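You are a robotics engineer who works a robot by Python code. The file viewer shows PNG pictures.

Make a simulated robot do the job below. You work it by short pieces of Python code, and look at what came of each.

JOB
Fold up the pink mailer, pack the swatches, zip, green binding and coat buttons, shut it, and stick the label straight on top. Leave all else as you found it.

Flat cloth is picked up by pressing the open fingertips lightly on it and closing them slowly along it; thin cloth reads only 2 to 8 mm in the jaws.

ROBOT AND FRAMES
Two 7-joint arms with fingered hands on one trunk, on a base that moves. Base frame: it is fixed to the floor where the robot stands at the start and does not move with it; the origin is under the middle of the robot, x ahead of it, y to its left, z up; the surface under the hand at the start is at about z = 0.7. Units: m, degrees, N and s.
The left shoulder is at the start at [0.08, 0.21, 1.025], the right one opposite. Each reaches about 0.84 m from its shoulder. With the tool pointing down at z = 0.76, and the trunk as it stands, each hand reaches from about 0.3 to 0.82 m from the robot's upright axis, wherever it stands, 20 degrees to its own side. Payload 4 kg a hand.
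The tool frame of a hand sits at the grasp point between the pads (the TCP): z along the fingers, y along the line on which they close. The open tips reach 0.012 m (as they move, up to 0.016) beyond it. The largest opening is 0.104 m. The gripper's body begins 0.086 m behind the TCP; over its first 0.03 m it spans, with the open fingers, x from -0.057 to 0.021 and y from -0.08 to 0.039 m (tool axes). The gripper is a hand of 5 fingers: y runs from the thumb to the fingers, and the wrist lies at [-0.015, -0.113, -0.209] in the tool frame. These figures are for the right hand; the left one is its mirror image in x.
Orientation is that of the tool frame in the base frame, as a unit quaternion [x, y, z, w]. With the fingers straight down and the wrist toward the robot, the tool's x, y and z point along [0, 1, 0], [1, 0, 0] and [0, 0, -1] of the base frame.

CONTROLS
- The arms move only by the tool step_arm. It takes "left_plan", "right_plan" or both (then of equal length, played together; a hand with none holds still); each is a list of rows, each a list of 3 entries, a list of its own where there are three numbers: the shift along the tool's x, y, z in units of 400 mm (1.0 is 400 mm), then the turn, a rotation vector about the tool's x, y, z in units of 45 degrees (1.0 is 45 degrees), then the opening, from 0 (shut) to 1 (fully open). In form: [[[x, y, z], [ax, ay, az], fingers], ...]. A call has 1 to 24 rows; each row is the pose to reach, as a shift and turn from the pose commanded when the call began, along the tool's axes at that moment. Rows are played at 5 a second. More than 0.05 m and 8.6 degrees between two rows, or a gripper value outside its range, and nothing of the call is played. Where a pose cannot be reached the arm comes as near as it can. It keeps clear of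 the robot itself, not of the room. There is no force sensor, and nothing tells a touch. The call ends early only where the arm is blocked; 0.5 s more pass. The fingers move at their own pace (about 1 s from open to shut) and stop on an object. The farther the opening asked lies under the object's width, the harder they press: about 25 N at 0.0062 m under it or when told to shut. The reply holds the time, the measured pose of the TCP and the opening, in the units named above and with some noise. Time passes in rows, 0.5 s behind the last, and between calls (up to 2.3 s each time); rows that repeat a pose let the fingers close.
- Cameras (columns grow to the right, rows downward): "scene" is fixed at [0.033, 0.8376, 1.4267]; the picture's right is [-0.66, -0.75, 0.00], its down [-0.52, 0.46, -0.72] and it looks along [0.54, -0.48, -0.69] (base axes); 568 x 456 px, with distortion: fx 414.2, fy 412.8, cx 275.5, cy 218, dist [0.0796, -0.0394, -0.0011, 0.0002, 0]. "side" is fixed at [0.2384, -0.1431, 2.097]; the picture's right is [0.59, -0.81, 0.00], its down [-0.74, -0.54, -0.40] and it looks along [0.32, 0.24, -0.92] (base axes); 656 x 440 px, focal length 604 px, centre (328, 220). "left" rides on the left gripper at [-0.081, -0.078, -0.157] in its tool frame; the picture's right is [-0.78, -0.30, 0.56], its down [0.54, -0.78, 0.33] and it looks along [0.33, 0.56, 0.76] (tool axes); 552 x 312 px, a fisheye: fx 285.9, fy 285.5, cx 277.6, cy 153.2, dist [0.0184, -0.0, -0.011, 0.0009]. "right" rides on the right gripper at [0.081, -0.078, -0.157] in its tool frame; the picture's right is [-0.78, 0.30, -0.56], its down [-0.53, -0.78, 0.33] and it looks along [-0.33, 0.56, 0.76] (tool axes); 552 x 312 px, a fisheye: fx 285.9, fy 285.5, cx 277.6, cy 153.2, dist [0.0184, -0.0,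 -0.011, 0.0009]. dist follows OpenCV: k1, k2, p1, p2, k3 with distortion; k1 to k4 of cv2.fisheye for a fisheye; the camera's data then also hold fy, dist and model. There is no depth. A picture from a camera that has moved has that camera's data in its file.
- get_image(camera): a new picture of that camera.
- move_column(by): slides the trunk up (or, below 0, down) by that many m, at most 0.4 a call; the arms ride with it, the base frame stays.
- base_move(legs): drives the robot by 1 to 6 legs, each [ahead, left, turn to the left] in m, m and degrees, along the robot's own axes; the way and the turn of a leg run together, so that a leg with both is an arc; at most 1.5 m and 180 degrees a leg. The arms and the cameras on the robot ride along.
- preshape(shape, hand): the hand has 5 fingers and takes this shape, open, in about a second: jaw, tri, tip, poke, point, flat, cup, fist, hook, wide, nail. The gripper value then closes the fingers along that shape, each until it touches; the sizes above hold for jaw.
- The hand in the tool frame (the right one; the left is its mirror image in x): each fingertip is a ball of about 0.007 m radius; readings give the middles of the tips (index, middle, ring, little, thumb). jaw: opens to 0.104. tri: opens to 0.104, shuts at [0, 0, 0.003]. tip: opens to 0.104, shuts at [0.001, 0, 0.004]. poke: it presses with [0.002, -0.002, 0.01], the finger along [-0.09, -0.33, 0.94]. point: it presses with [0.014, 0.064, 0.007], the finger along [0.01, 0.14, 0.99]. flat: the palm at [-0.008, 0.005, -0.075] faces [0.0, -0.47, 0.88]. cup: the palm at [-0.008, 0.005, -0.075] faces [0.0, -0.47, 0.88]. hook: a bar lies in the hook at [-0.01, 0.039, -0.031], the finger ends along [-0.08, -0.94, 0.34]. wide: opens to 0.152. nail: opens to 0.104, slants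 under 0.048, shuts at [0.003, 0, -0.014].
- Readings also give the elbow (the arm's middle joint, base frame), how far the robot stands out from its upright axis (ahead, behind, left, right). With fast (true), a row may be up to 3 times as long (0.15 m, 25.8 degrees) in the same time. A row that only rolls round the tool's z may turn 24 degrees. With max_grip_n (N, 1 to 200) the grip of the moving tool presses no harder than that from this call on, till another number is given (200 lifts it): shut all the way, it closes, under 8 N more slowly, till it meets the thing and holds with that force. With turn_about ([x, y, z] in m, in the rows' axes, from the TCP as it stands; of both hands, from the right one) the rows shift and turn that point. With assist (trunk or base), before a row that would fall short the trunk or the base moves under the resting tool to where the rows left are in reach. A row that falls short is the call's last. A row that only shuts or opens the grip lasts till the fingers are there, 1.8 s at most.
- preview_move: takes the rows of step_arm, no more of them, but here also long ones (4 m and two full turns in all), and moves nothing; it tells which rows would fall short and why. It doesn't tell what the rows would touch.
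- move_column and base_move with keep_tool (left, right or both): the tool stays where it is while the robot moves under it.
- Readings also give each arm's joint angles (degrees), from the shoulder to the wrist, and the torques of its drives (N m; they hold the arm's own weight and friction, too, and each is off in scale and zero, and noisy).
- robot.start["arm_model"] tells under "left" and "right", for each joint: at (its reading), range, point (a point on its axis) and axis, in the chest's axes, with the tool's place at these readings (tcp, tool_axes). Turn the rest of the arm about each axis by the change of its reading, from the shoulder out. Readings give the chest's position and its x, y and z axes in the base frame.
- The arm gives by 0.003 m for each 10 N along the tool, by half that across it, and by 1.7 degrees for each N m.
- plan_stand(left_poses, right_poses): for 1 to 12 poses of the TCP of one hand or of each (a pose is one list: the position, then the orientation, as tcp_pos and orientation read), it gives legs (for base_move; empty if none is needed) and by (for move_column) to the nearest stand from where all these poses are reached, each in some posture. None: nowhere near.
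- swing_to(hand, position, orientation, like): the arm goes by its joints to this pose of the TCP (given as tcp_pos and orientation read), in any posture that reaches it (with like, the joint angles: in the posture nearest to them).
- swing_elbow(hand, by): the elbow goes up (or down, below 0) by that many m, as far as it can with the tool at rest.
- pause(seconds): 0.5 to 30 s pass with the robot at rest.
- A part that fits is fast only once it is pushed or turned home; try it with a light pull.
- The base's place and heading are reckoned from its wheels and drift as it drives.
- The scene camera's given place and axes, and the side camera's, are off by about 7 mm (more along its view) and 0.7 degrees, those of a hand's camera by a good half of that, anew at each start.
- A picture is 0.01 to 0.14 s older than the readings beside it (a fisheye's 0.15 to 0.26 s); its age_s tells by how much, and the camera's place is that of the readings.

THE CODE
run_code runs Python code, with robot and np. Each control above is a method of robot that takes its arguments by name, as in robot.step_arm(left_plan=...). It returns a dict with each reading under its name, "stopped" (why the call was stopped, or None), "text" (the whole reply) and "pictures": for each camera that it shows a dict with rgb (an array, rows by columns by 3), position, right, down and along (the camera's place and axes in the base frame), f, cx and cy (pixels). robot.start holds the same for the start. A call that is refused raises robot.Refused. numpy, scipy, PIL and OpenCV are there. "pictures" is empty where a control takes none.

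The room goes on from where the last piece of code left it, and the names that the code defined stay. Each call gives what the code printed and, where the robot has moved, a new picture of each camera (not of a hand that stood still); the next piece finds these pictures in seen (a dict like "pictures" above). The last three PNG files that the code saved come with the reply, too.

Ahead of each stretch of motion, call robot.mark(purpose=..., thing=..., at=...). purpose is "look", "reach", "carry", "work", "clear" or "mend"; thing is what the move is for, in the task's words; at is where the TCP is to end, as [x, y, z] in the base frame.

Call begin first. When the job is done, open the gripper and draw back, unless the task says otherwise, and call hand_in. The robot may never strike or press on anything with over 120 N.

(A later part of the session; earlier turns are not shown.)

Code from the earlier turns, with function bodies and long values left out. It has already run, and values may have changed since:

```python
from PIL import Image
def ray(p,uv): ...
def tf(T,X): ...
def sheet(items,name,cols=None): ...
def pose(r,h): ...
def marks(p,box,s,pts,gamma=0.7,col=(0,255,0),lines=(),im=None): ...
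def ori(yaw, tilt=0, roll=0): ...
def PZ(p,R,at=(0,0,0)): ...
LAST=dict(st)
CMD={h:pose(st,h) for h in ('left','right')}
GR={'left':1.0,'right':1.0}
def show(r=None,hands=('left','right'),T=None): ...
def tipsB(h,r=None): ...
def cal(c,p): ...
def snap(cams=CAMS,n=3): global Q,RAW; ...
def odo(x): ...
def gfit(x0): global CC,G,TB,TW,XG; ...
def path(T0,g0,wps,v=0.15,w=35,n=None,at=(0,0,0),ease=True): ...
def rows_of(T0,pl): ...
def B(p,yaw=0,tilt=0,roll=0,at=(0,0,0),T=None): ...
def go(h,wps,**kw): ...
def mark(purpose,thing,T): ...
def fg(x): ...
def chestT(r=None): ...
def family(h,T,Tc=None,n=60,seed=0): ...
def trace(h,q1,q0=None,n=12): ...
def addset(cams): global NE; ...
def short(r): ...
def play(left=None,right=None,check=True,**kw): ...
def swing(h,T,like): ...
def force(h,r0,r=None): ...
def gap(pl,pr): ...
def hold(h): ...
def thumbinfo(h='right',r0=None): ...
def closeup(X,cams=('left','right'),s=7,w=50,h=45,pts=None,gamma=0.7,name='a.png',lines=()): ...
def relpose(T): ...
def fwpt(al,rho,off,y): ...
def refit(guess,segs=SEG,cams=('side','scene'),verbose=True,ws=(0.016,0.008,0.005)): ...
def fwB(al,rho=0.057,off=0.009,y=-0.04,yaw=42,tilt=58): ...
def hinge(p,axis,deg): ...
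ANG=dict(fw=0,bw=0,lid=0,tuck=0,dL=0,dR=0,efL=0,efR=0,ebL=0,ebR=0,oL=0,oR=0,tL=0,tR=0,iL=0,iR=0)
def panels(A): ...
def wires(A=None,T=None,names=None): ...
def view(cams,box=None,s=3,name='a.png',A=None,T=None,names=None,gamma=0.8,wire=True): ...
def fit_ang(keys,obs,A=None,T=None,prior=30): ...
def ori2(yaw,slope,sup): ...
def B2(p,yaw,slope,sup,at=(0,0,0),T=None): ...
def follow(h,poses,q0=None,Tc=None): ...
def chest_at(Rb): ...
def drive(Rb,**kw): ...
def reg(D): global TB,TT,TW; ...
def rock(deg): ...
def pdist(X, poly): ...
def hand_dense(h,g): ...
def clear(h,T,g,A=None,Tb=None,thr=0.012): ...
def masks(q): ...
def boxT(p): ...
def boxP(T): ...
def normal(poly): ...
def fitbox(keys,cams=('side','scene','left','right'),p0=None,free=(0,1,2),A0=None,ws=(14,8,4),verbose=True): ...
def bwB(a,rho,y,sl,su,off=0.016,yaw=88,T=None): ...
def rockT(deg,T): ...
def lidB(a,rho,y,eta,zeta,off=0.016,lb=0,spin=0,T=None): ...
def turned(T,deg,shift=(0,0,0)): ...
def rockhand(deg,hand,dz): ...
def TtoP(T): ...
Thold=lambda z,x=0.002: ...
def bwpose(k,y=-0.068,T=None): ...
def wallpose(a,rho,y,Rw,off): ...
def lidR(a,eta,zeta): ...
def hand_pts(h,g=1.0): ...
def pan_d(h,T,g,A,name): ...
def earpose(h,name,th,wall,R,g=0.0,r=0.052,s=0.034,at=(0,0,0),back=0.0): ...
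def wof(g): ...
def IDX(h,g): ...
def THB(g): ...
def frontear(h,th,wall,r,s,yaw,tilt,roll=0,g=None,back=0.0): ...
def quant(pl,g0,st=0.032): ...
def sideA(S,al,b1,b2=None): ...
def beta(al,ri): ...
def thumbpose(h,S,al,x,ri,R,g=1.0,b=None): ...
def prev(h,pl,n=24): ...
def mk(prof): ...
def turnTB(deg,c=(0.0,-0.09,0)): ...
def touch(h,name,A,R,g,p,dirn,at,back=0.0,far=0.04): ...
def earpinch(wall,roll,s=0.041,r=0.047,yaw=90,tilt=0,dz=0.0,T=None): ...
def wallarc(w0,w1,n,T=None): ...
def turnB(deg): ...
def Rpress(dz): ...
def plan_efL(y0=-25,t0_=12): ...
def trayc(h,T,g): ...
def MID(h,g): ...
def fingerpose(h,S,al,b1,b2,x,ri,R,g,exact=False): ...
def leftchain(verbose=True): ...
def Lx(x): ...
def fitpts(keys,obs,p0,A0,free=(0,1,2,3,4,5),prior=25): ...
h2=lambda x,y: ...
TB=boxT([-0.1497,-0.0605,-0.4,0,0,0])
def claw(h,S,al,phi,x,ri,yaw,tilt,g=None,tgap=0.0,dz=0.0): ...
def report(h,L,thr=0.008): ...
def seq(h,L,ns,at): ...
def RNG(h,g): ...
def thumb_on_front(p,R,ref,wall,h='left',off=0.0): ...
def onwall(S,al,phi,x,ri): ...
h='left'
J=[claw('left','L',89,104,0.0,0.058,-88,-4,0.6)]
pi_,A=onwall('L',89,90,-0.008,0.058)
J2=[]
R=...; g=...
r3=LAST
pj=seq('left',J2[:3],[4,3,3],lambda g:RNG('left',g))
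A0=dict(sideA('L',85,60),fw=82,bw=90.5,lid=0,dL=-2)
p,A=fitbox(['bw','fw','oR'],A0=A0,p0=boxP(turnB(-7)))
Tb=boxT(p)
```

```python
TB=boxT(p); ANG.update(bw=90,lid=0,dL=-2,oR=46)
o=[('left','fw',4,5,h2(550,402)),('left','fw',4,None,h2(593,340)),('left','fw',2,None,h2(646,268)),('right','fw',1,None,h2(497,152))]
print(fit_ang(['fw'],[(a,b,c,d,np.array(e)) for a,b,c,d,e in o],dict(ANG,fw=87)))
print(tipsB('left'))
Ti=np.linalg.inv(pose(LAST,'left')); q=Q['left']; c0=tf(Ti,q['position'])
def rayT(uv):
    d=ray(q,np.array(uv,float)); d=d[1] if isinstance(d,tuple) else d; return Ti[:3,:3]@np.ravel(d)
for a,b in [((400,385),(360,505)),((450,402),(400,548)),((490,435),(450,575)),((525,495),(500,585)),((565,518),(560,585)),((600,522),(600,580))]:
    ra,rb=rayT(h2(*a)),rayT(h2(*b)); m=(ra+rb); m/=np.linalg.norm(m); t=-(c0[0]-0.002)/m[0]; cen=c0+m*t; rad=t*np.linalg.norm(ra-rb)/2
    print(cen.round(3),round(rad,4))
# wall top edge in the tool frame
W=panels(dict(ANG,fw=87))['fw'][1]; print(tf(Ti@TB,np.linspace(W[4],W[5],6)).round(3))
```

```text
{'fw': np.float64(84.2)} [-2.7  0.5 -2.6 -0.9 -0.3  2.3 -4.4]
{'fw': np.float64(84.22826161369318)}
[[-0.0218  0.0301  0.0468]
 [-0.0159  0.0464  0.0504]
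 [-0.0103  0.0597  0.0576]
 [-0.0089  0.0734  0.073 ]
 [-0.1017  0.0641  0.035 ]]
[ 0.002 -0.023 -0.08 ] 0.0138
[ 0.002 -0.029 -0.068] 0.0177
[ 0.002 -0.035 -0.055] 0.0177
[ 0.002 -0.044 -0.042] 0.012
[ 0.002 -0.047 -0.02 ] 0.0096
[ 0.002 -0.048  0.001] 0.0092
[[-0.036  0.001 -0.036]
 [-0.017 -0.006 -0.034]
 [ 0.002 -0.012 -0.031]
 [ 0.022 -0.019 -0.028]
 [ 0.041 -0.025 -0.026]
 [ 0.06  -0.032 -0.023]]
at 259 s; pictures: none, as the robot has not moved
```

```python
ANG.update(fw=85)
Ti=np.linalg.inv(pose(LAST,'right')); q=Q['right']; c0=tf(Ti,q['position'])
for a,b in [((735,345),(742,468)),((690,352),(690,492)),((640,382),(630,512)),((603,425),(590,492)),((560,420),(555,470)),((530,415),(528,455))]:
    ra,rb=rayT(h2(*a)),rayT(h2(*b)); m=(ra+rb); m/=np.linalg.norm(m); t=-(c0[0]+0.002)/m[0]; cen=c0+m*t; rad=t*np.linalg.norm(ra-rb)/2
    print(cen.round(3),round(rad,4))
print(tf(Ti,np.array(LAST['right_fingertips'])).round(4))
for a,b in [((680,240),(715,290)),((630,265),(660,315)),((590,305),(620,335))]:
    ra,rb=rayT(h2(*a)),rayT(h2(*b)); m=(ra+rb); m/=np.linalg.norm(m); t=-(c0[0]-0.007)/m[0]; cen=c0+m*t; rad=t*np.linalg.norm(ra-rb)/2
    print('idx',cen.round(3),round(rad,4))
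o=[('right','iL',1,2,np.array(h2(655,125))),('right','iL',1,2,np.array(h2(665,195))),('scene','iL',1,None,None)][:2]
print(fit_ang(['tL','iL'],o,sideA('L',86,60)))
sheet([marks(Q['scene'],(255,265,375,365),9,[],0.7,lines=wires(sideA('L',86,60),TB,['oL','tL','iL','fw']))],'a.png')
```

```text
[-0.002 -0.017 -0.08 ] 0.0138
[-0.002 -0.018 -0.065] 0.0169
[-0.002 -0.021 -0.047] 0.0171
[-0.002 -0.022 -0.031] 0.0097
[-0.002 -0.014 -0.007] 0.0081
[-0.002 -0.007  0.015] 0.0072
[[ 0.7883 -0.1649  0.3692]
 [ 0.8034 -0.1635  0.3628]
 [ 0.8177 -0.1618  0.356 ]
 [ 0.8358 -0.1518  0.3578]
 [ 0.7939 -0.1766  0.3664]]
idx [ 0.007  0.026 -0.067] 0.0084
idx [ 0.007  0.027 -0.045] 0.0088
idx [ 0.007  0.023 -0.027] 0.0068
{'tL': np.float64(57.9), 'iL': np.float64(58.1)} [-1.6  1.7]
{'tL': np.float64(57.86909800033138), 'iL': np.float64(58.12584216054121)}
at 259 s; pictures: a.png
```

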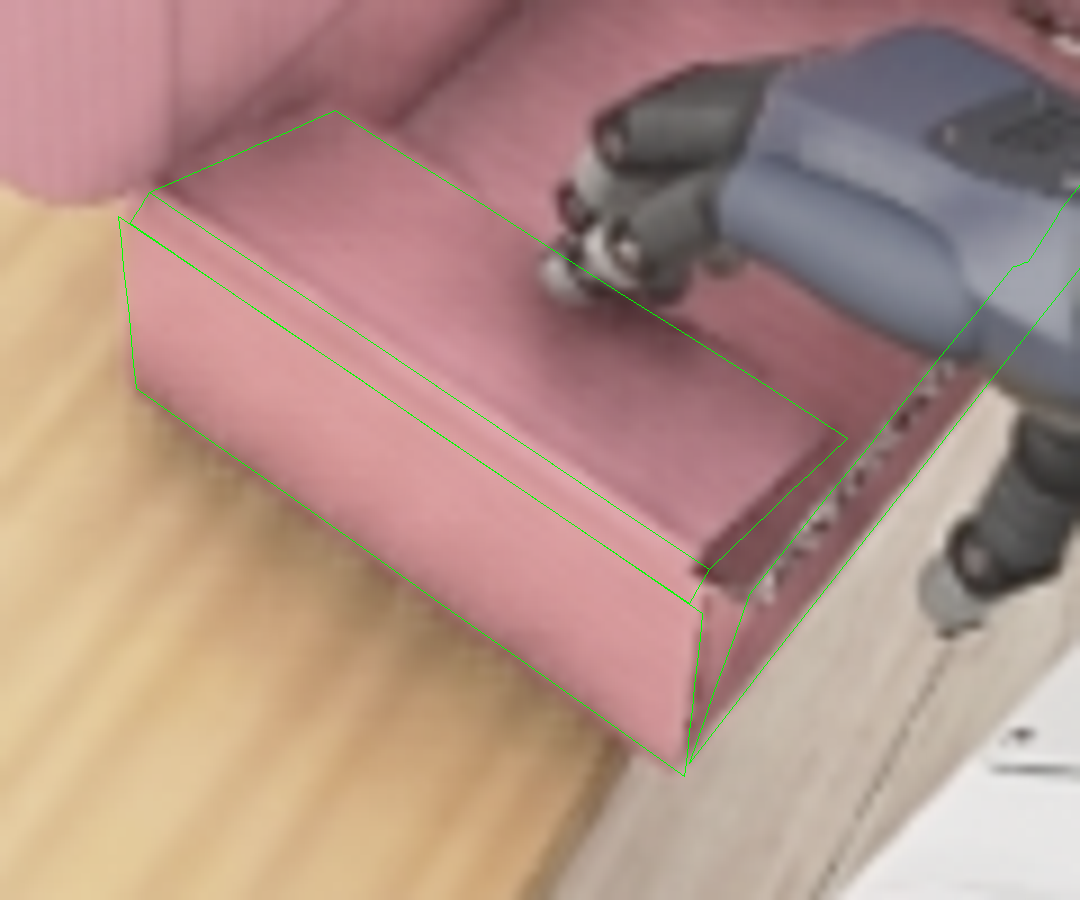

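```python
_hp=hand_pts
def hand_pts(h,g=1.0):
    p=_hp(h,g); p[5]=[0,-0.022-0.034*g,-0.029,0.010]; p[6]=[0,-0.020-0.019*g,-0.056,0.0175]; return p
ANG.update(fw=84)
Rc=(np.linalg.inv(TB)@CMD['left']); print(tf(Rc,RNG('left',GR['left'])))
J2=[]
for phi,ri,x,tilt,roll in [(121,0.047,-0.011,0,12),(132,0.049,-0.011,-3,13),(144,0.051,-0.011,-4,16)]:
    pr_,A=onwall('L',88,phi,x,ri); R=ori(-19,tilt,roll); g=thumb_on_front(pr_,R,RNG,89,off=0.002); J2.append((TB@PZ(pr_,R,RNG(h,g)),g,dict(A,fw=89))); print(pr_.round(3))
report('left',J2)
```

```text
[-0.0123  0.061   0.0573]
[-0.011  0.066  0.06 ]
[-0.011  0.068  0.05 ]
[-0.011  0.073  0.039]
g 0.53 thumb [-0.086  0.064  0.052] fing [-0.019  0.044  0.052] {'fw': (2, '4'), 'iL': (0, '2')} 0.073
g 0.53 thumb [-0.086  0.065  0.045] fing [-0.019  0.046  0.041] {'fw': (2, '4'), 'iL': (0, '2')} 0.072
g 0.52 thumb [-0.086  0.069  0.034] fing [-0.019  0.051  0.029] {'fw': (-4, '5-6'), 'iL': (0, '2')} 0.075
at 259 s; pictures: none, as the robot has not moved
```

```python
pr_,A=onwall('L',88,144,-0.011,0.051); R=ori(-19,0,16); g=thumb_on_front(pr_,R,RNG,89,off=0.004); J2[2]=(TB@PZ(pr_,R,RNG(h,g)),g,dict(A,fw=89))
def errB(h): return TB[:3,:3].T@(pose(LAST,h)[:3,3]-CMD[h][:3,3])*1000
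play(left=quant(seq('left',J2[:2],[3,3],lambda g:RNG('left',g)),GR['left'])); show(hands=['left'])
if np.linalg.norm(errB('left'))<4.5:
    play(left=[(T,GR['left']) for T,g in seq('left',J2[2:],[3],lambda g:RNG('left',g))]); show(hands=['left'])
print(tipsB('left')[[0,1,2,4]],force('left',r3))
snap(); A0=dict(sideA('L',88,70),fw=88); p,A=fitbox(['bw'],A0=A0); Tb=boxT(p)
view(['side','scene'],s=2.6,name='a.png',A=A,T=Tb); view(['left'],box=[(0,0,552,312)],s=2,name='b.png',A=A,T=Tb); view(['right'],box=[(180,0,460,140)],s=4,name='c.png',A=A,gamma=0.6,T=Tb)
```

```text
t 260.9 stopped None ["left joints allow a turn about the tool's z of: [210.0, -120.0]"]
  left tcp [-0.0523  0.0533  0.0443] err mm [ 0.2 -0.  -1.1] deg 0.3 w 0.0506 q [  18   73 -102  104   34  -82   68] tau [ 0.  11.4  4.9  2.  -0.9 -0.2  0. ]
t 262.3 stopped None ["left joints allow a turn about the tool's z of: [220.0, -110.0]"]
  left tcp [-0.0527  0.0592  0.0323] err mm [0.7 0.2 0.8] deg 0.3 w 0.0541 q [  18   71 -106  105   27  -82   71] tau [ 0.5  9.9  3.9  2.8 -0.7 -0.3  0.1]
[[-0.0219  0.0434  0.0272]
 [-0.0166  0.0592  0.031 ]
 [-0.0092  0.0723  0.0399]
 [-0.0853  0.0718  0.0297]] [-0.8  1.5  0.4]
pose [-0.1329 -0.0527 -9.869   0.      0.      0.    ] {'bw': (89.3, 26)} n {'side': 151, 'scene': 163, 'left': 68, 'right': 100} med 0.62
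at 262 s; pictures: scene, left, side, a.png, b.png, c.png
```

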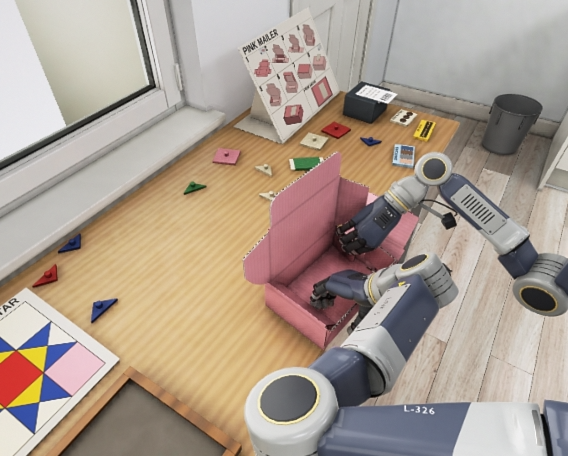

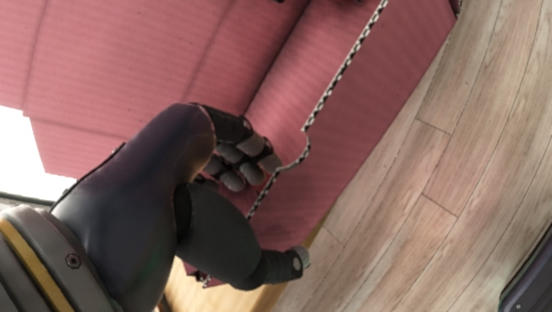

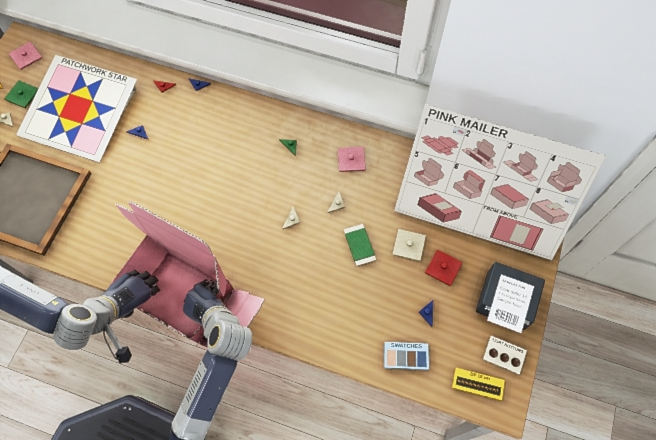

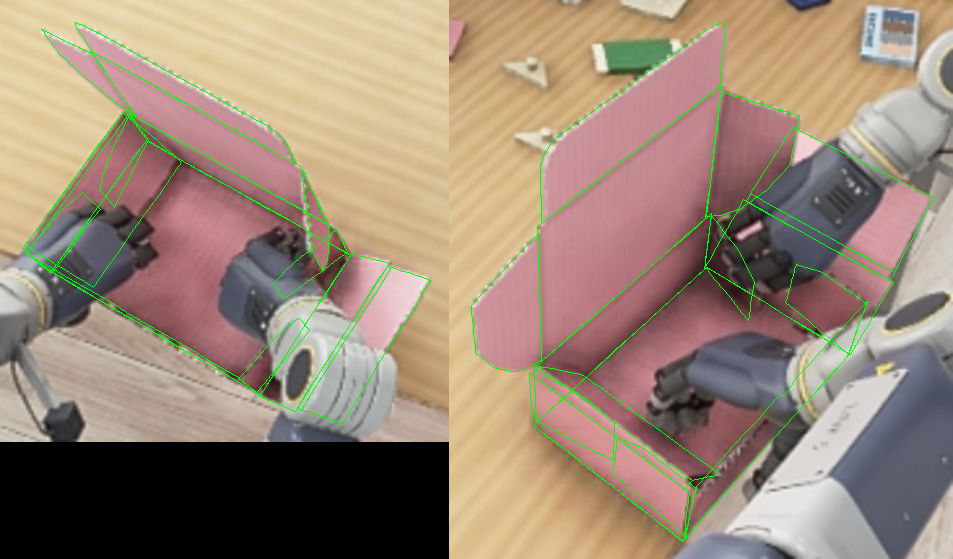

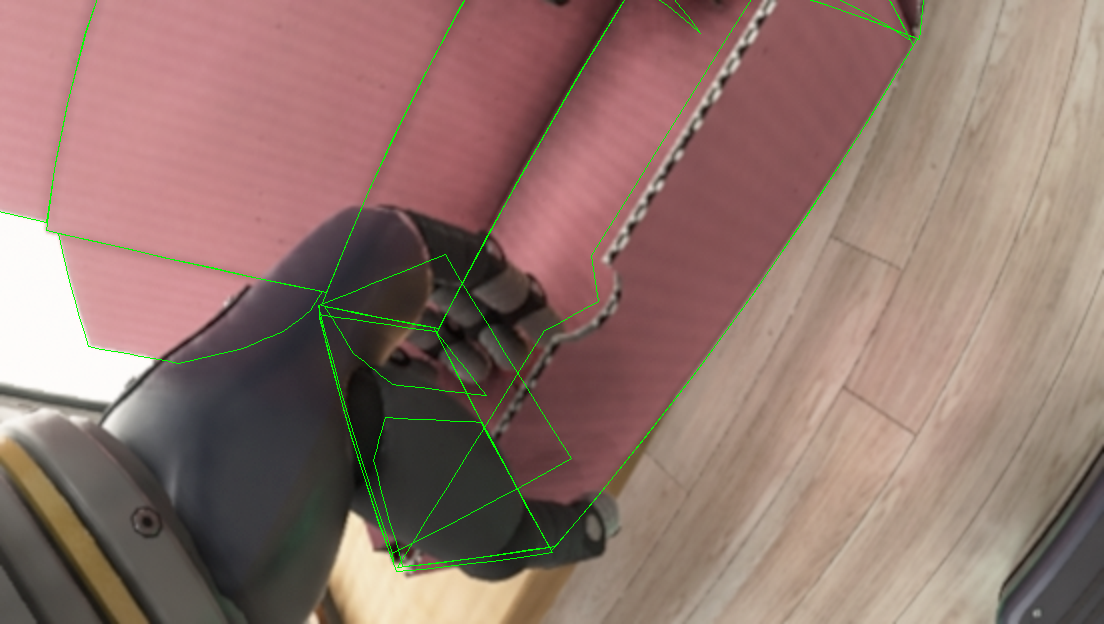

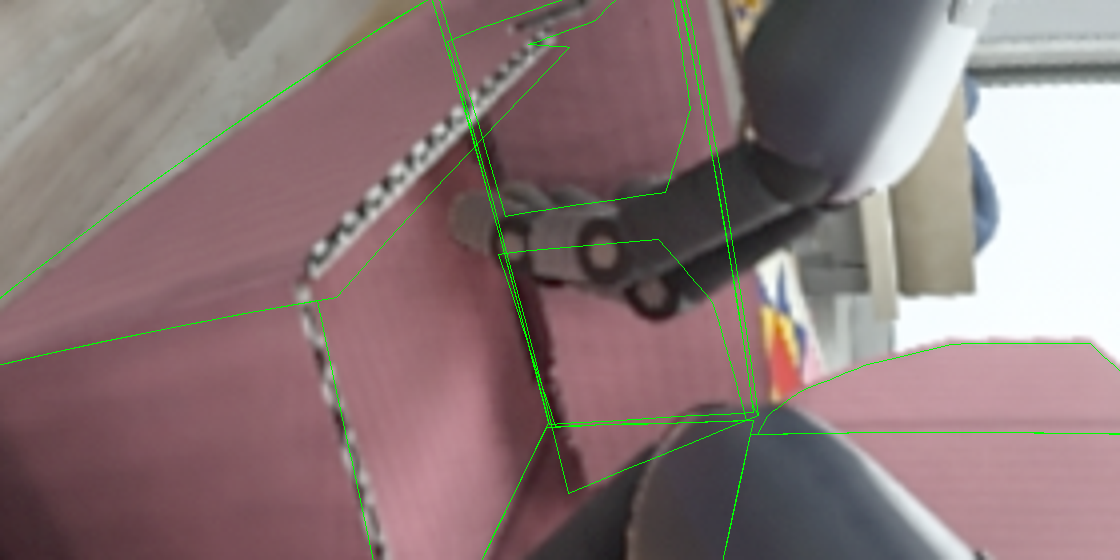

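```python
TB=Tb; ANG.update(fw=84.5,bw=90)
pr0=tf(np.linalg.inv(TB)@CMD['left'],RNG('left',GR['left'])); print(pr0)
A=sideA('L',88,70); J3=[]
for k,(yaw,tilt,roll,g) in enumerate([(-28,2,13,0.88),(-52,3,8,0.9),(-74,4,3,0.66)]):
    pr_,A=onwall('L',88,143,pr0[0]+0.003*k,0.051-0.001*k); J3.append((B(pr_,yaw,tilt,roll,at=RNG(h,g)),g,A))
J3+=[claw('left','L',89,148,-0.03,0.053,-90,5,tgap=0.001),claw('left','L',90,161,-0.03,0.054,-90,6)]
report('left',J3)
pj=seq('left',J3,[3,4,4,3,3],lambda g:RNG('left',g)); print(prev('left',pj))
```

```text
[-0.0207  0.0689  0.0392]
g 0.88 thumb [-0.127  0.099  0.028] fing [-0.032  0.051  0.031] {'iL': (0, '2')} 0.097
g 0.90 thumb [-0.105  0.142  0.029] fing [-0.037  0.058  0.034] {'iL': (0, '2')} 0.106
g 0.66 thumb [-0.064  0.146  0.032] fing [-0.038  0.067  0.037] {'iL': (0, '2')} 0.107
g 0.37 thumb [-0.033  0.127  0.031] fing [-0.03   0.074  0.034] {'efL': (6, '4'), 'oL': (1, '4'), 'tL': (2, '5-6'), 'iL': (0, '1')} 0.102
g 0.27 thumb [-0.033  0.125  0.022] fing [-0.03   0.083  0.024] {'efL': (5, '4'), 'oL': (0, '4'), 'tL': (1, '6'), 'iL': (0, '1')} 0.109
every row is in reach
at 262 s; pictures: scene, side
```

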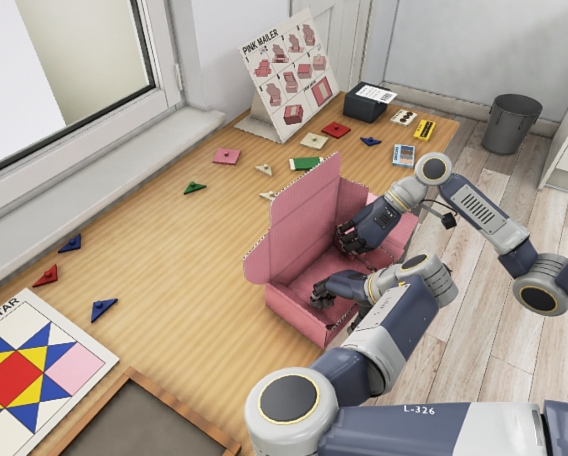

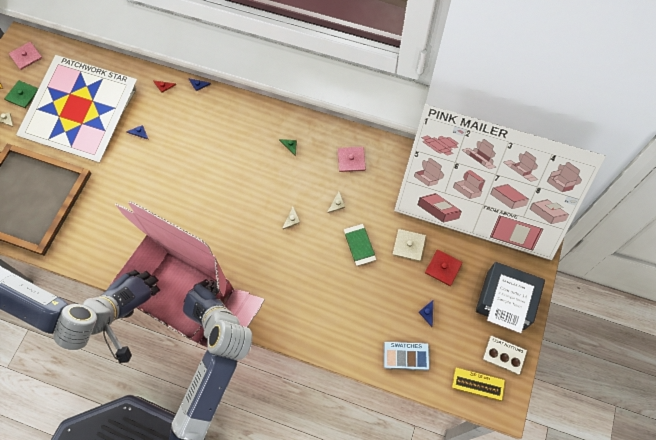

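```python
mark('work','left inner wall of the pink mailer',J3[-1][0])
play(left=quant(pj[:14],GR['left'])); show(); print(tipsB('left')[[0,1,2,4]])
snap(); A0=dict(sideA('L',89,74),fw=84); p,A=fitbox(['bw'],A0=A0); Tb=boxT(p)
view(['side','scene'],s=2.6,name='a.png',A=A,T=Tb); view(['left'],box=[(0,0,552,312)],s=2,name='b.png',A=A,T=Tb); view(['right'],box=[(180,0,460,140)],s=4,name='c.png',A=A,gamma=0.6,T=Tb)
```

```text
t 265.6 stopped None ["left joints allow a turn about the tool's z of: [350.0, -210.0]"]
  left tcp [-0.0335  0.0996  0.0352] err mm [-0.5 -0.4  0. ] deg 0.1 w 0.0709 q [  19  104 -146   78   12   40   67] tau [ 0.2 14.4  3.6 -1.   0.4  0.2  0. ]
  right tcp [ 0.0228 -0.0994  0.0423] err mm [ 1.1 -1.1  8.8] deg 0.9 w 0.0 q [  24   19  -18   97   47  -88 -101] tau [-2.4  1.9 -1.4 -0.5  0.1 -1.4  0.2]
[[-0.0397  0.0574  0.0338]
 [-0.0227  0.0566  0.0356]
 [-0.0059  0.0435  0.0397]
 [-0.0339  0.1363  0.0283]]
pose [-0.1345 -0.0527 -9.9822  0.      0.      0.    ] {'bw': (89.0, 18)} n {'side': 157, 'scene': 76, 'left': 81, 'right': 69} med 0.57
at 267 s; pictures: scene, left, side, a.png, b.png, c.png
```

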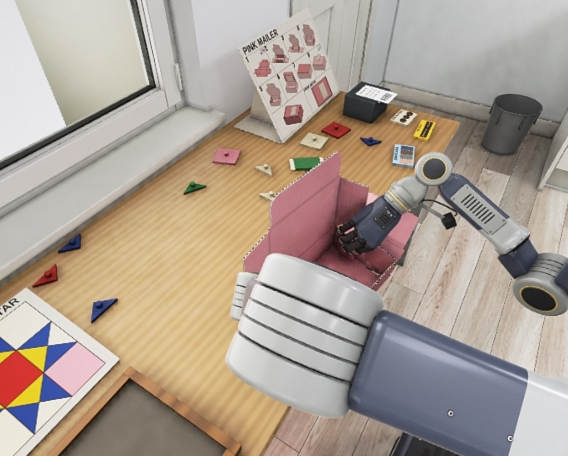

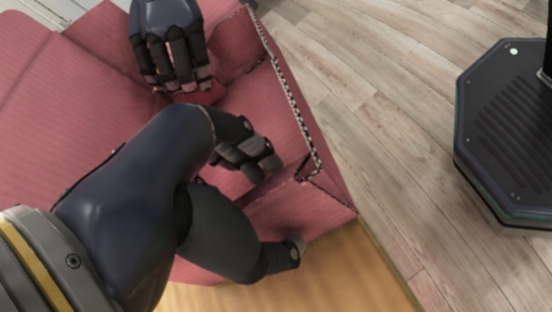

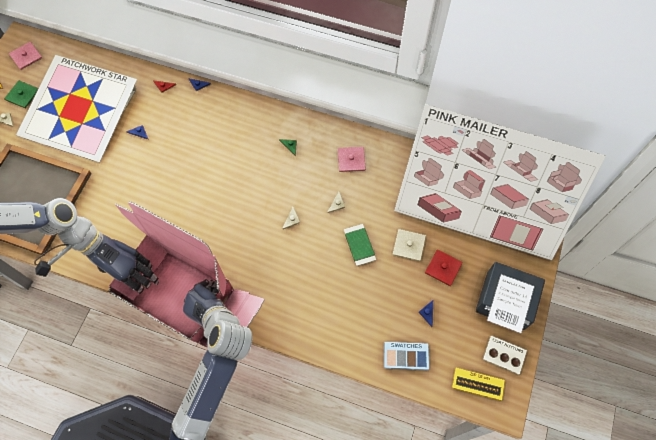

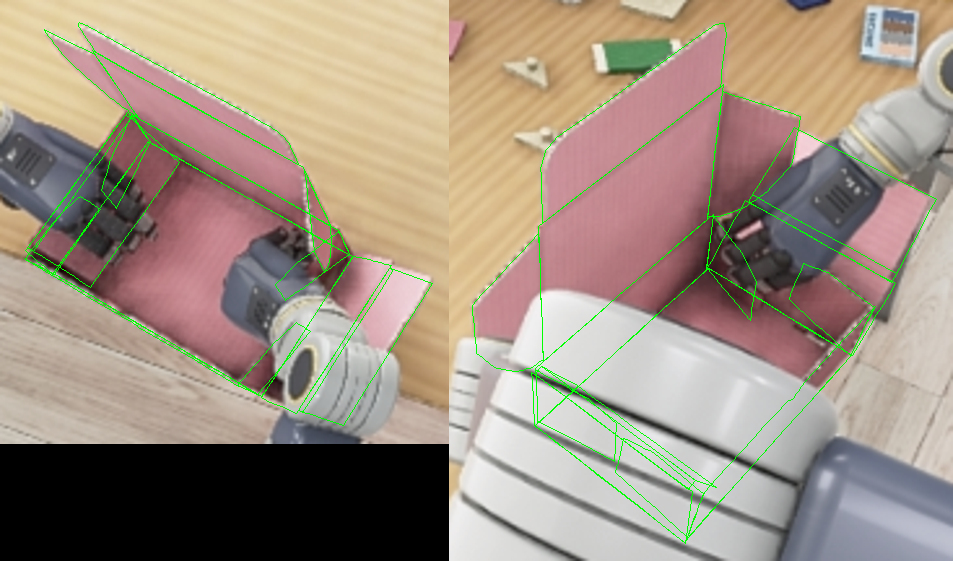

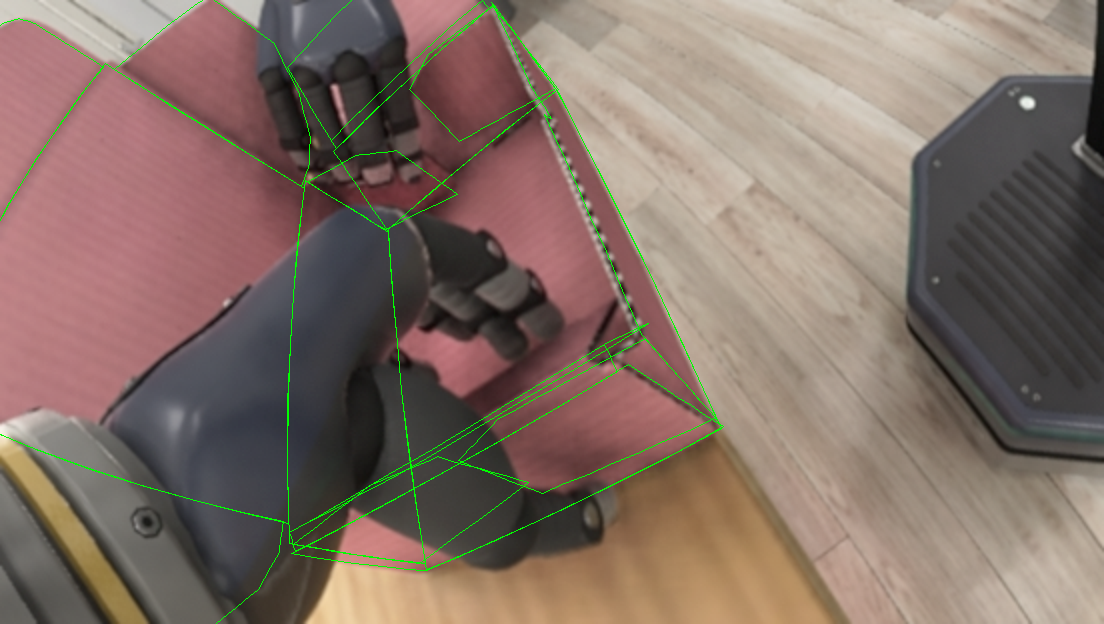

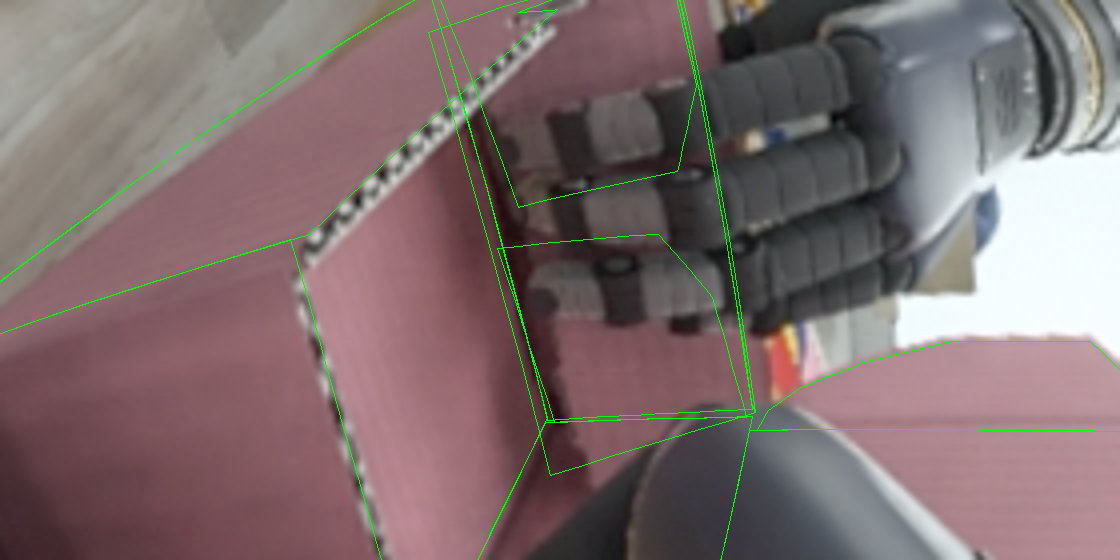

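```python
r=robot.preview_move(left_plan=[[[0,0,0],[0,0,0],GR['left']]]); print(r['text'][:900]); print(GR)
import re,ast
def tips_now(h):
    t=robot.preview_move(**{h+'_plan':[[[0,0,0],[0,0,0],GR[h]]]})['text']; s=[l for l in t.split('\n') if l.startswith(h+' fingertips at the last')][0]
    return np.array(ast.literal_eval(s[s.index('[['):]))
X=tips_now('left'); print(tf(np.linalg.inv(TB),X).round(4)); print(tf(np.linalg.inv(CMD['left']),X).round(4))
print([ (round(g,2)) for T,g in quant(pj[:14],0.52)])
print(LAST['text'])
```

```text
every row is in reach
left fingertips at the last pose, as now bent (base frame): [[0.318, 0.457, 0.735], [0.335, 0.458, 0.735], [0.355, 0.433, 0.74], [0.366, 0.466, 0.751], [0.318, 0.509, 0.732]]
{'left': 0.3684347537879038, 'right': 0.0}
[[-0.0387  0.0716  0.0343]
 [-0.0217  0.0707  0.0343]
 [-0.0046  0.0437  0.0393]
 [ 0.01    0.0753  0.0503]
 [-0.033   0.1233  0.0313]]
[[-0.0057  0.0282  0.0034]
 [ 0.0113  0.0291  0.0034]
 [ 0.0284  0.0565  0.0008]
 [ 0.043   0.026  -0.0129]
 [ 0.     -0.0235  0.0018]]
[0.64, 0.76, 0.88, 0.88, 0.88, 0.88, 0.88, 0.84, 0.78, 0.72, 0.66, 0.56, 0.47, 0.37]
t: 265.6
left_tcp_pos: [0.3201, 0.4854, 0.7359]
left_orientation: [0.998, 0.055, 0.003, 0.044]
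left_grip_width: 0.0709
left_shape: jaw
left_fingertips: [[-0.0062, 0.0419, 0.0051], [0.0108, 0.0429, 0.0034], [0.0276, 0.0563, 0.0005], [0.0439, 0.0401, -0.0119], [-0.0004, -0.0371, 0.0036]]
left_joint angles: [18.8, 104.3, -145.8, 77.7, 12.4, 40.4, 67.4]
left_joint torques: [0.2, 14.38, 3.58, -1.0, 0.44, 0.19, 0.05]
left_elbow: [0.1439, 0.708, 1.1654]
right_tcp_pos: [0.3981, 0.2938, 0.743]
right_orientation: [-0.137, 0.949, 0.041, 0.281]
right_grip_width: 0.0
right_shape: jaw
right_fingertips: [[0.0055, 0.0022, 0.0052], [-0.0108, -0.0004, 0.0015], [-0.0264, -0.0033, -0.0006], [-0.0428, 0.0021, -0.012], [0.0025, -0.0101, 0.0036]]
right_joint angles: [24.0, 18.6, -17.8, 97.1, 47.4, -88.3, -101.1]
right_joint torques: [-2.39, 1.86, -1.39, -0.48, 0.11, -1.42, 0.24]
right_elbow: [0.0723, 0.1175, 0.783]
left joints allow a turn about the tool's z of: [350.0, -210.0]
trunk travel left (down, up): [-0.448, 0.392]
robot x, y, heading: [-0.1301, 0.3247, 12.5]
stands out: [0.551, 0.27, 0.384, 0.318]
chest position: [-0.1253, 0.3258, 1.0732]
chest axes: [[0.9762, 0.2169, -0.0012], [-0.2169, 0.9762, 0.0001], [0.0012, 0.0002, 1.0]]
at 268 s; pictures: scene, left, side
```

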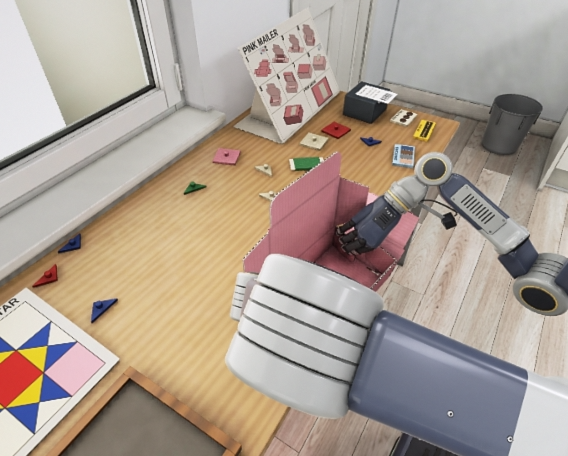

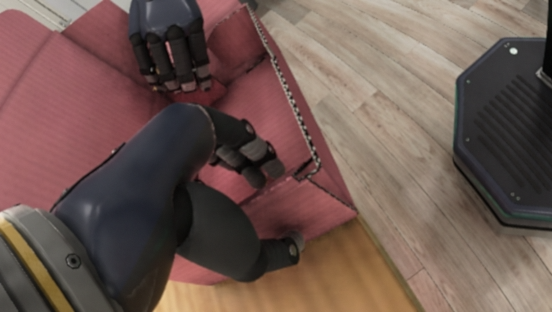

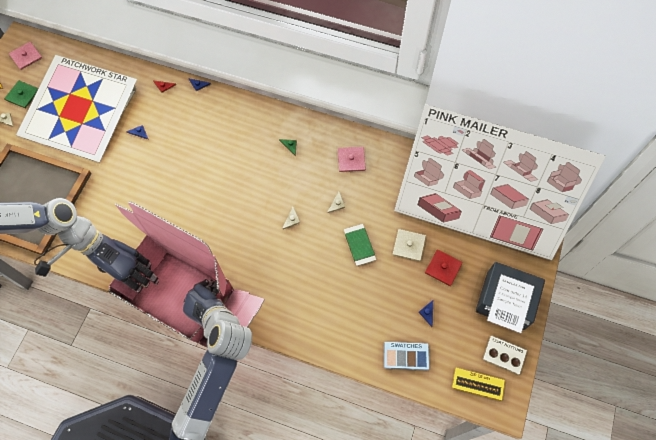

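```python
r4=LAST
S1=claw('left','L',90,161,-0.03,0.054,-90,6); S2=claw('left','L',90,171,-0.03,0.054,-90,6)
T3=S2[0].copy(); pb=tf(np.linalg.inv(TB),T3[:3,3]); T3=B((pb[0],0.1125,pb[2]-0.0005),-90,6); print(tf(np.linalg.inv(TB),S1[0][:3,3]),S1[1],pb,S2[1])
pj=path(CMD['left'],GR['left'],[(S1[0],S1[1])],n=4,ease=False); pj=[(T,S1[1]) for T,g in pj]
pj+=[(T,S2[1]) for T,g in path(S1[0],0,[(S2[0],0)],n=4,ease=False)]
pj+=[(T,0.0) for T,g in path(S2[0],0,[(T3,0)],n=4,ease=False)]+[(T3,0.0)]*2
r=play(left=pj); show(); print(tipsB('left')[[0,1,2,4]],force('left',r4)); print(r['text'][:120])
snap(); print(tf(np.linalg.inv(TB),tips_now('left')).round(4)); A0=dict(sideA('L',90,90),fw=85); p,A=fitbox(['bw'],A0=A0); Tb=boxT(p)
view(['side'],s=4,name='a.png',A=A,T=Tb); view(['left'],box=[(0,0,552,312)],s=2,name='b.png',A=A,T=Tb); view(['right'],box=[(180,0,460,140)],s=4,name='c.png',A=A,gamma=0.6,T=Tb)
```

```text
[-0.033   0.1038  0.0258] 0.26816127320360883 [-0.033   0.1081  0.0219] 0.1841254477462331
t 271.2 stopped None ["left joints allow a turn about the tool's z of: [350.0, -220.0]"]
  left tcp [-0.0327  0.1125  0.0241] err mm [0.3 0.  2.7] deg 0.4 w 0.0294 q [  28   95 -131   76  -14   42   82] tau [-0.6 11.   2.9 -0.3  0.  -0.3 -0.1]
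  right tcp [ 0.0229 -0.0992  0.0423] err mm [ 1.2 -0.9  8.8] deg 0.9 w 0.0 q [  24   19  -18   97   48  -88 -101] tau [-2.3  1.2 -1.3 -0.1  0.1 -1.4  0.2]
[[-0.0374  0.0906  0.0241]
 [-0.0211  0.0904  0.0233]
 [-0.0057  0.0817  0.0275]
 [-0.0325  0.1224  0.023 ]] [ 1.1 -3.7 -9. ]
t: 271.2
left_tcp_pos: [0.3195, 0.4983, 0.7248]
left_orientation: [0.997, 0.056, 0.003, 0.049]
left_grip_width: 0.0294
l
[[-0.0377  0.0896  0.0213]
 [-0.0216  0.0898  0.0213]
 [-0.0065  0.0811  0.0253]
 [ 0.0099  0.0924  0.0363]
 [-0.0331  0.1223  0.0203]]
pose [-0.1339 -0.0525 -9.8295  0.      0.      0.    ] {'bw': (89.1, 19)} n {'side': 155, 'scene': 103, 'left': 71, 'right': 76} med 0.57
at 271 s; pictures: scene, left, side, a.png, b.png, c.png
```

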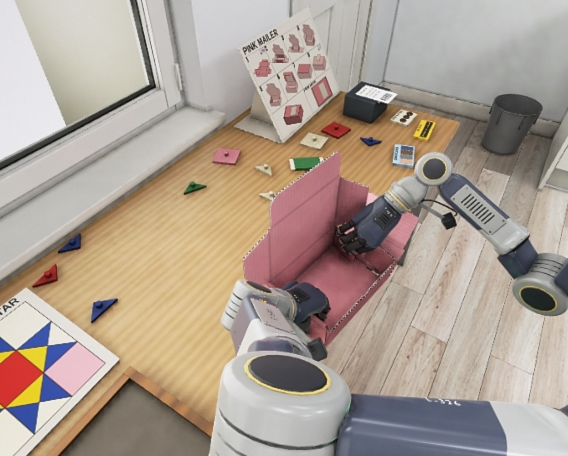

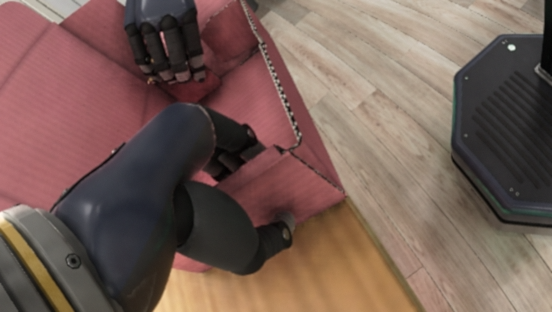

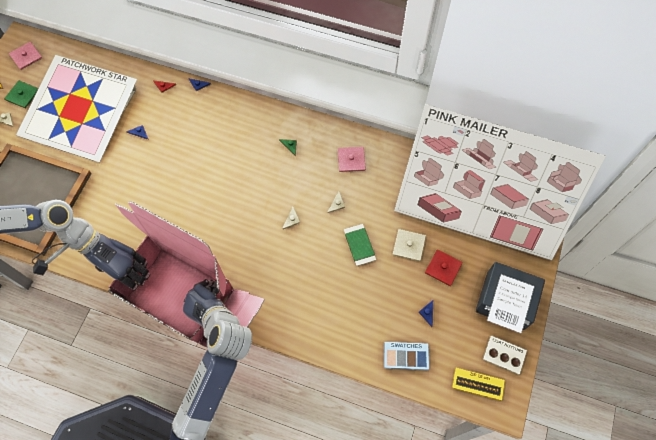

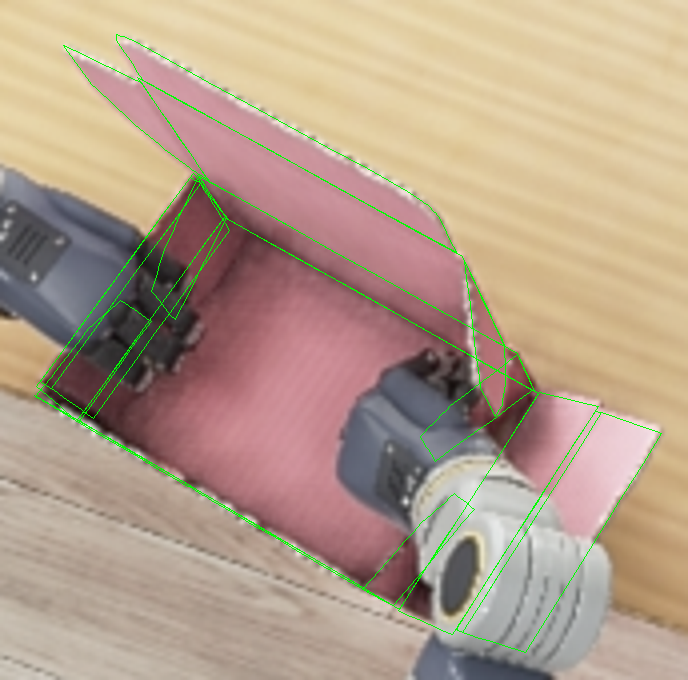

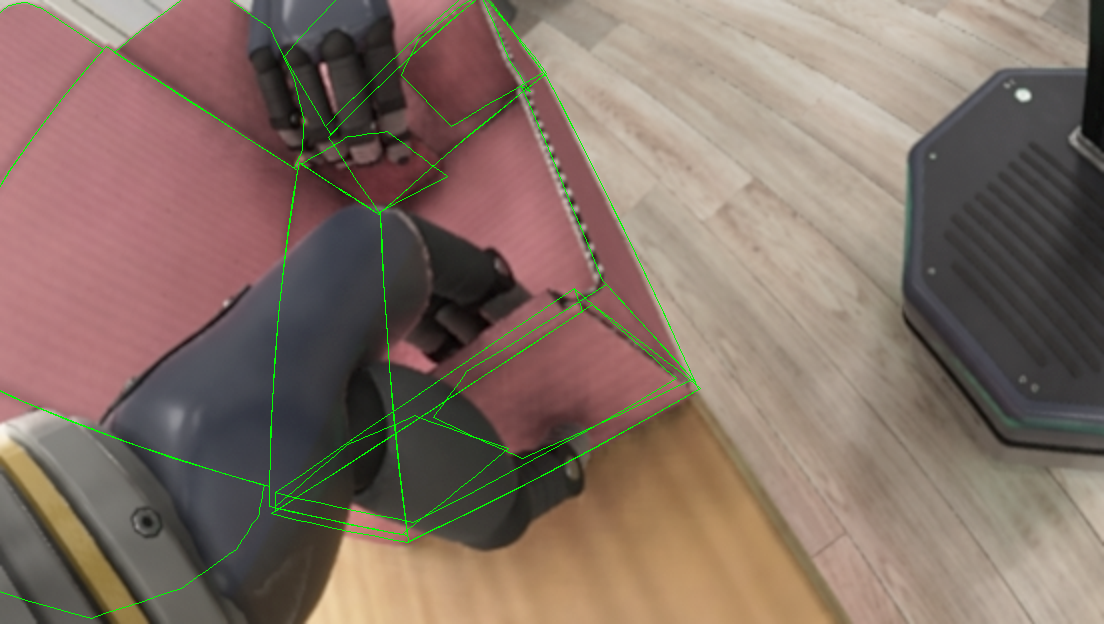

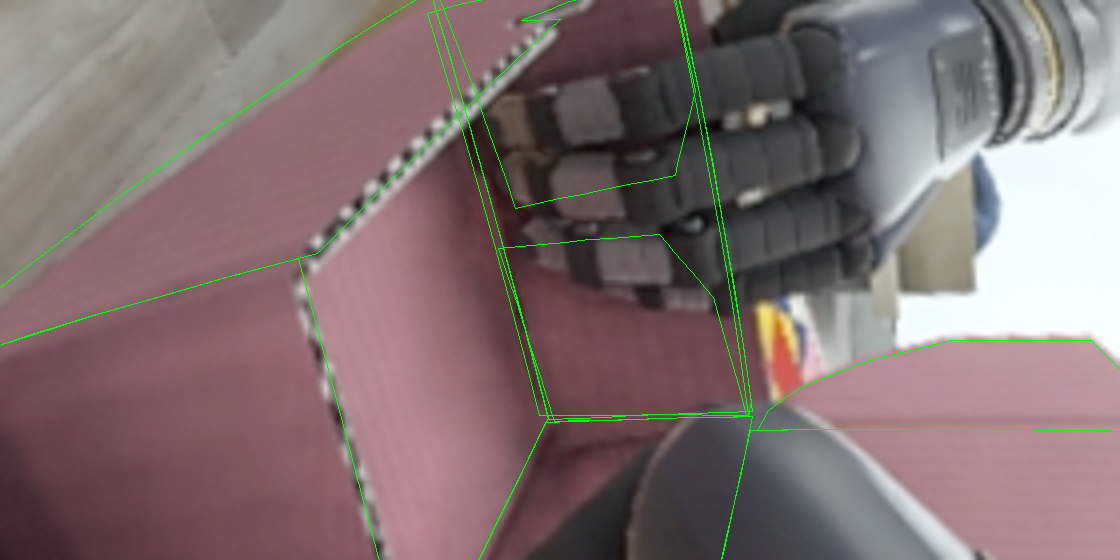

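```python
th=tf(np.linalg.inv(TB)@CMD['left'],THB(0.24))
T4=B(th+[0,0.0005,0.002],-90,14,at=THB(0.24))
r=play(left=[(T,0.0) for T,g in path(CMD['left'],0,[(T4,0)],n=3,ease=False,at=THB(0.24))]+[(T4,0.0)]*3); show(); print(tipsB('left')[[0,1,2,4]],force('left',r4)); print([l for l in r['text'].split('\n') if not l.startswith(('left_','right_','chest'))])
snap(); view(['side'],s=4,name='a.png',A=A); view(['left'],box=[(0,0,552,312)],s=2,name='b.png',A=A,wire=False)
```

```text
t 272.6 stopped None ["left joints allow a turn about the tool's z of: [270.0, -220.0]"]
  left tcp [-0.0326  0.112   0.0277] err mm [ 0.4 -1.8  1.6] deg 0.4 w 0.0249 q [  33   90 -127   74  -12   46   75] tau [ 1.3 13.6  4.4 -0.6  0.5  0.2  0. ]
  right tcp [ 0.0229 -0.0992  0.0423] err mm [ 1.2 -0.9  8.8] deg 0.7 w 0.0 q [  24   19  -18   97   48  -88 -101] tau [-2.1  1.5 -1.2 -0.2 -0.1 -1.4  0.2]
[[-0.0387  0.0915  0.0285]
 [-0.0224  0.0913  0.0298]
 [-0.0061  0.0914  0.0332]
 [-0.0324  0.1217  0.0252]] [-0.1 -0.1  0.5]
['t: 272.6', "left joints allow a turn about the tool's z of: [270.0, -220.0]", 'trunk travel left (down, up): [-0.448, 0.392]', 'robot x, y, heading: [-0.1301, 0.3247, 12.5]', 'stands out: [0.553, 0.27, 0.465, 0.318]']
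at 273 s; pictures: scene, left, side, a.png, b.png
```

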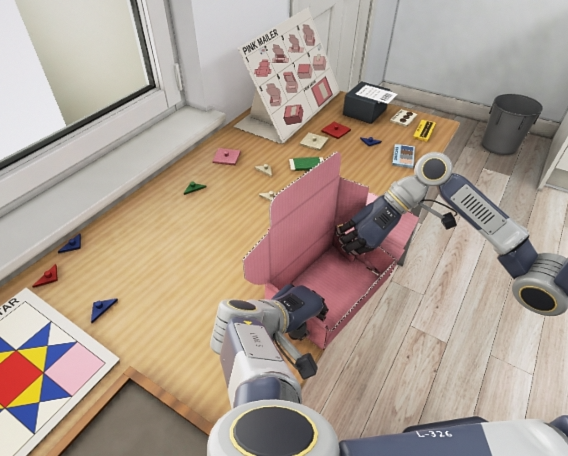

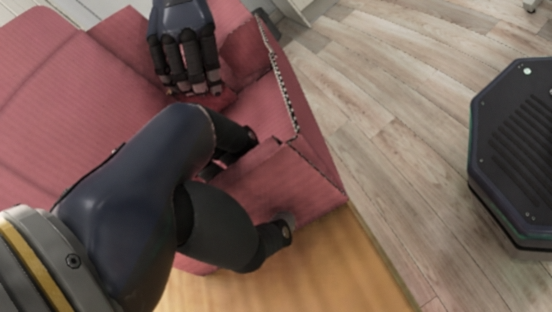

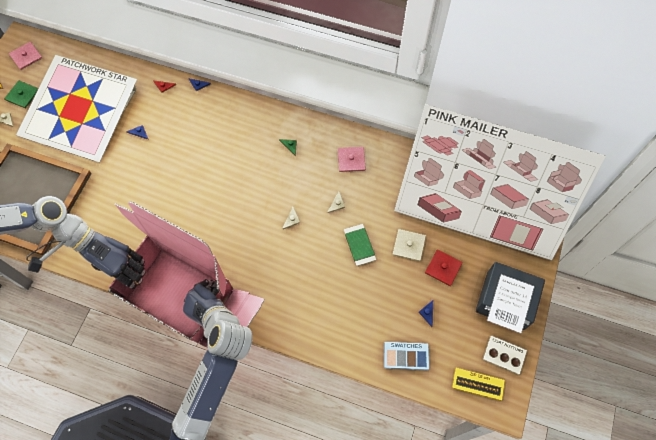

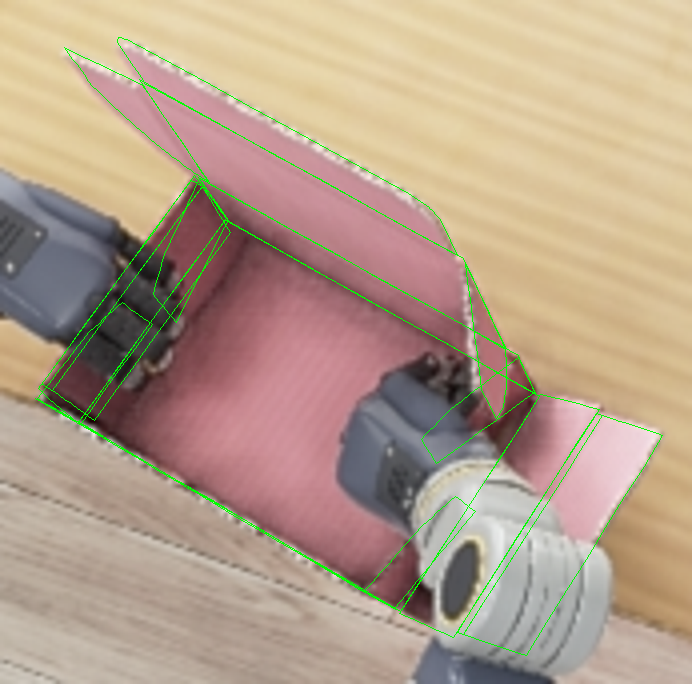

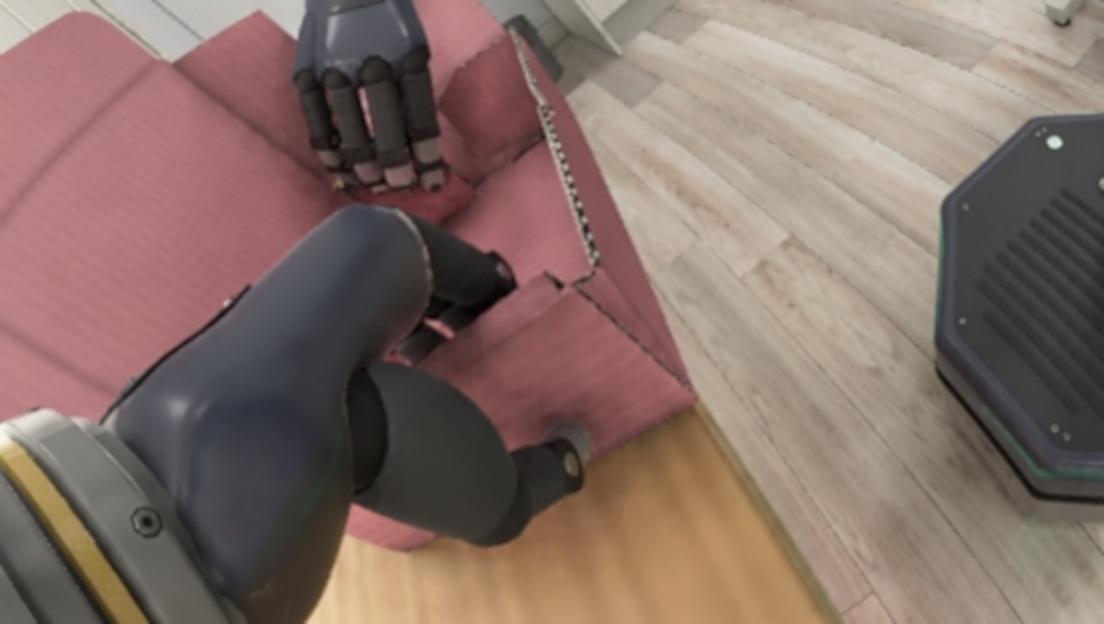

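```python
snap(n=8)
def enh(q,box,s,lo=None,hi=None):
    x0,y0,x1,y1=box; im=q['rgb'][y0:y1,x0:x1].astype(float); lo=np.percentile(im,1) if lo is None else lo; hi=np.percentile(im,97) if hi is None else hi
    im=np.clip((im-lo)/(hi-lo),0,1)**0.75*255; return Image.fromarray(im.astype(np.uint8)).resize(((x1-x0)*s,(y1-y0)*s),Image.BICUBIC)
sheet([enh(Q['right'],(280,0,400,130),7,20,130)],'a.png')
sheet([enh(Q['side'],(100,235,180,320),10)],'b.png')
sheet([enh(Q['left'],(230,105,360,215),8)],'c.png')
```

```text
at 273 s; pictures: a.png, b.png, c.png
```

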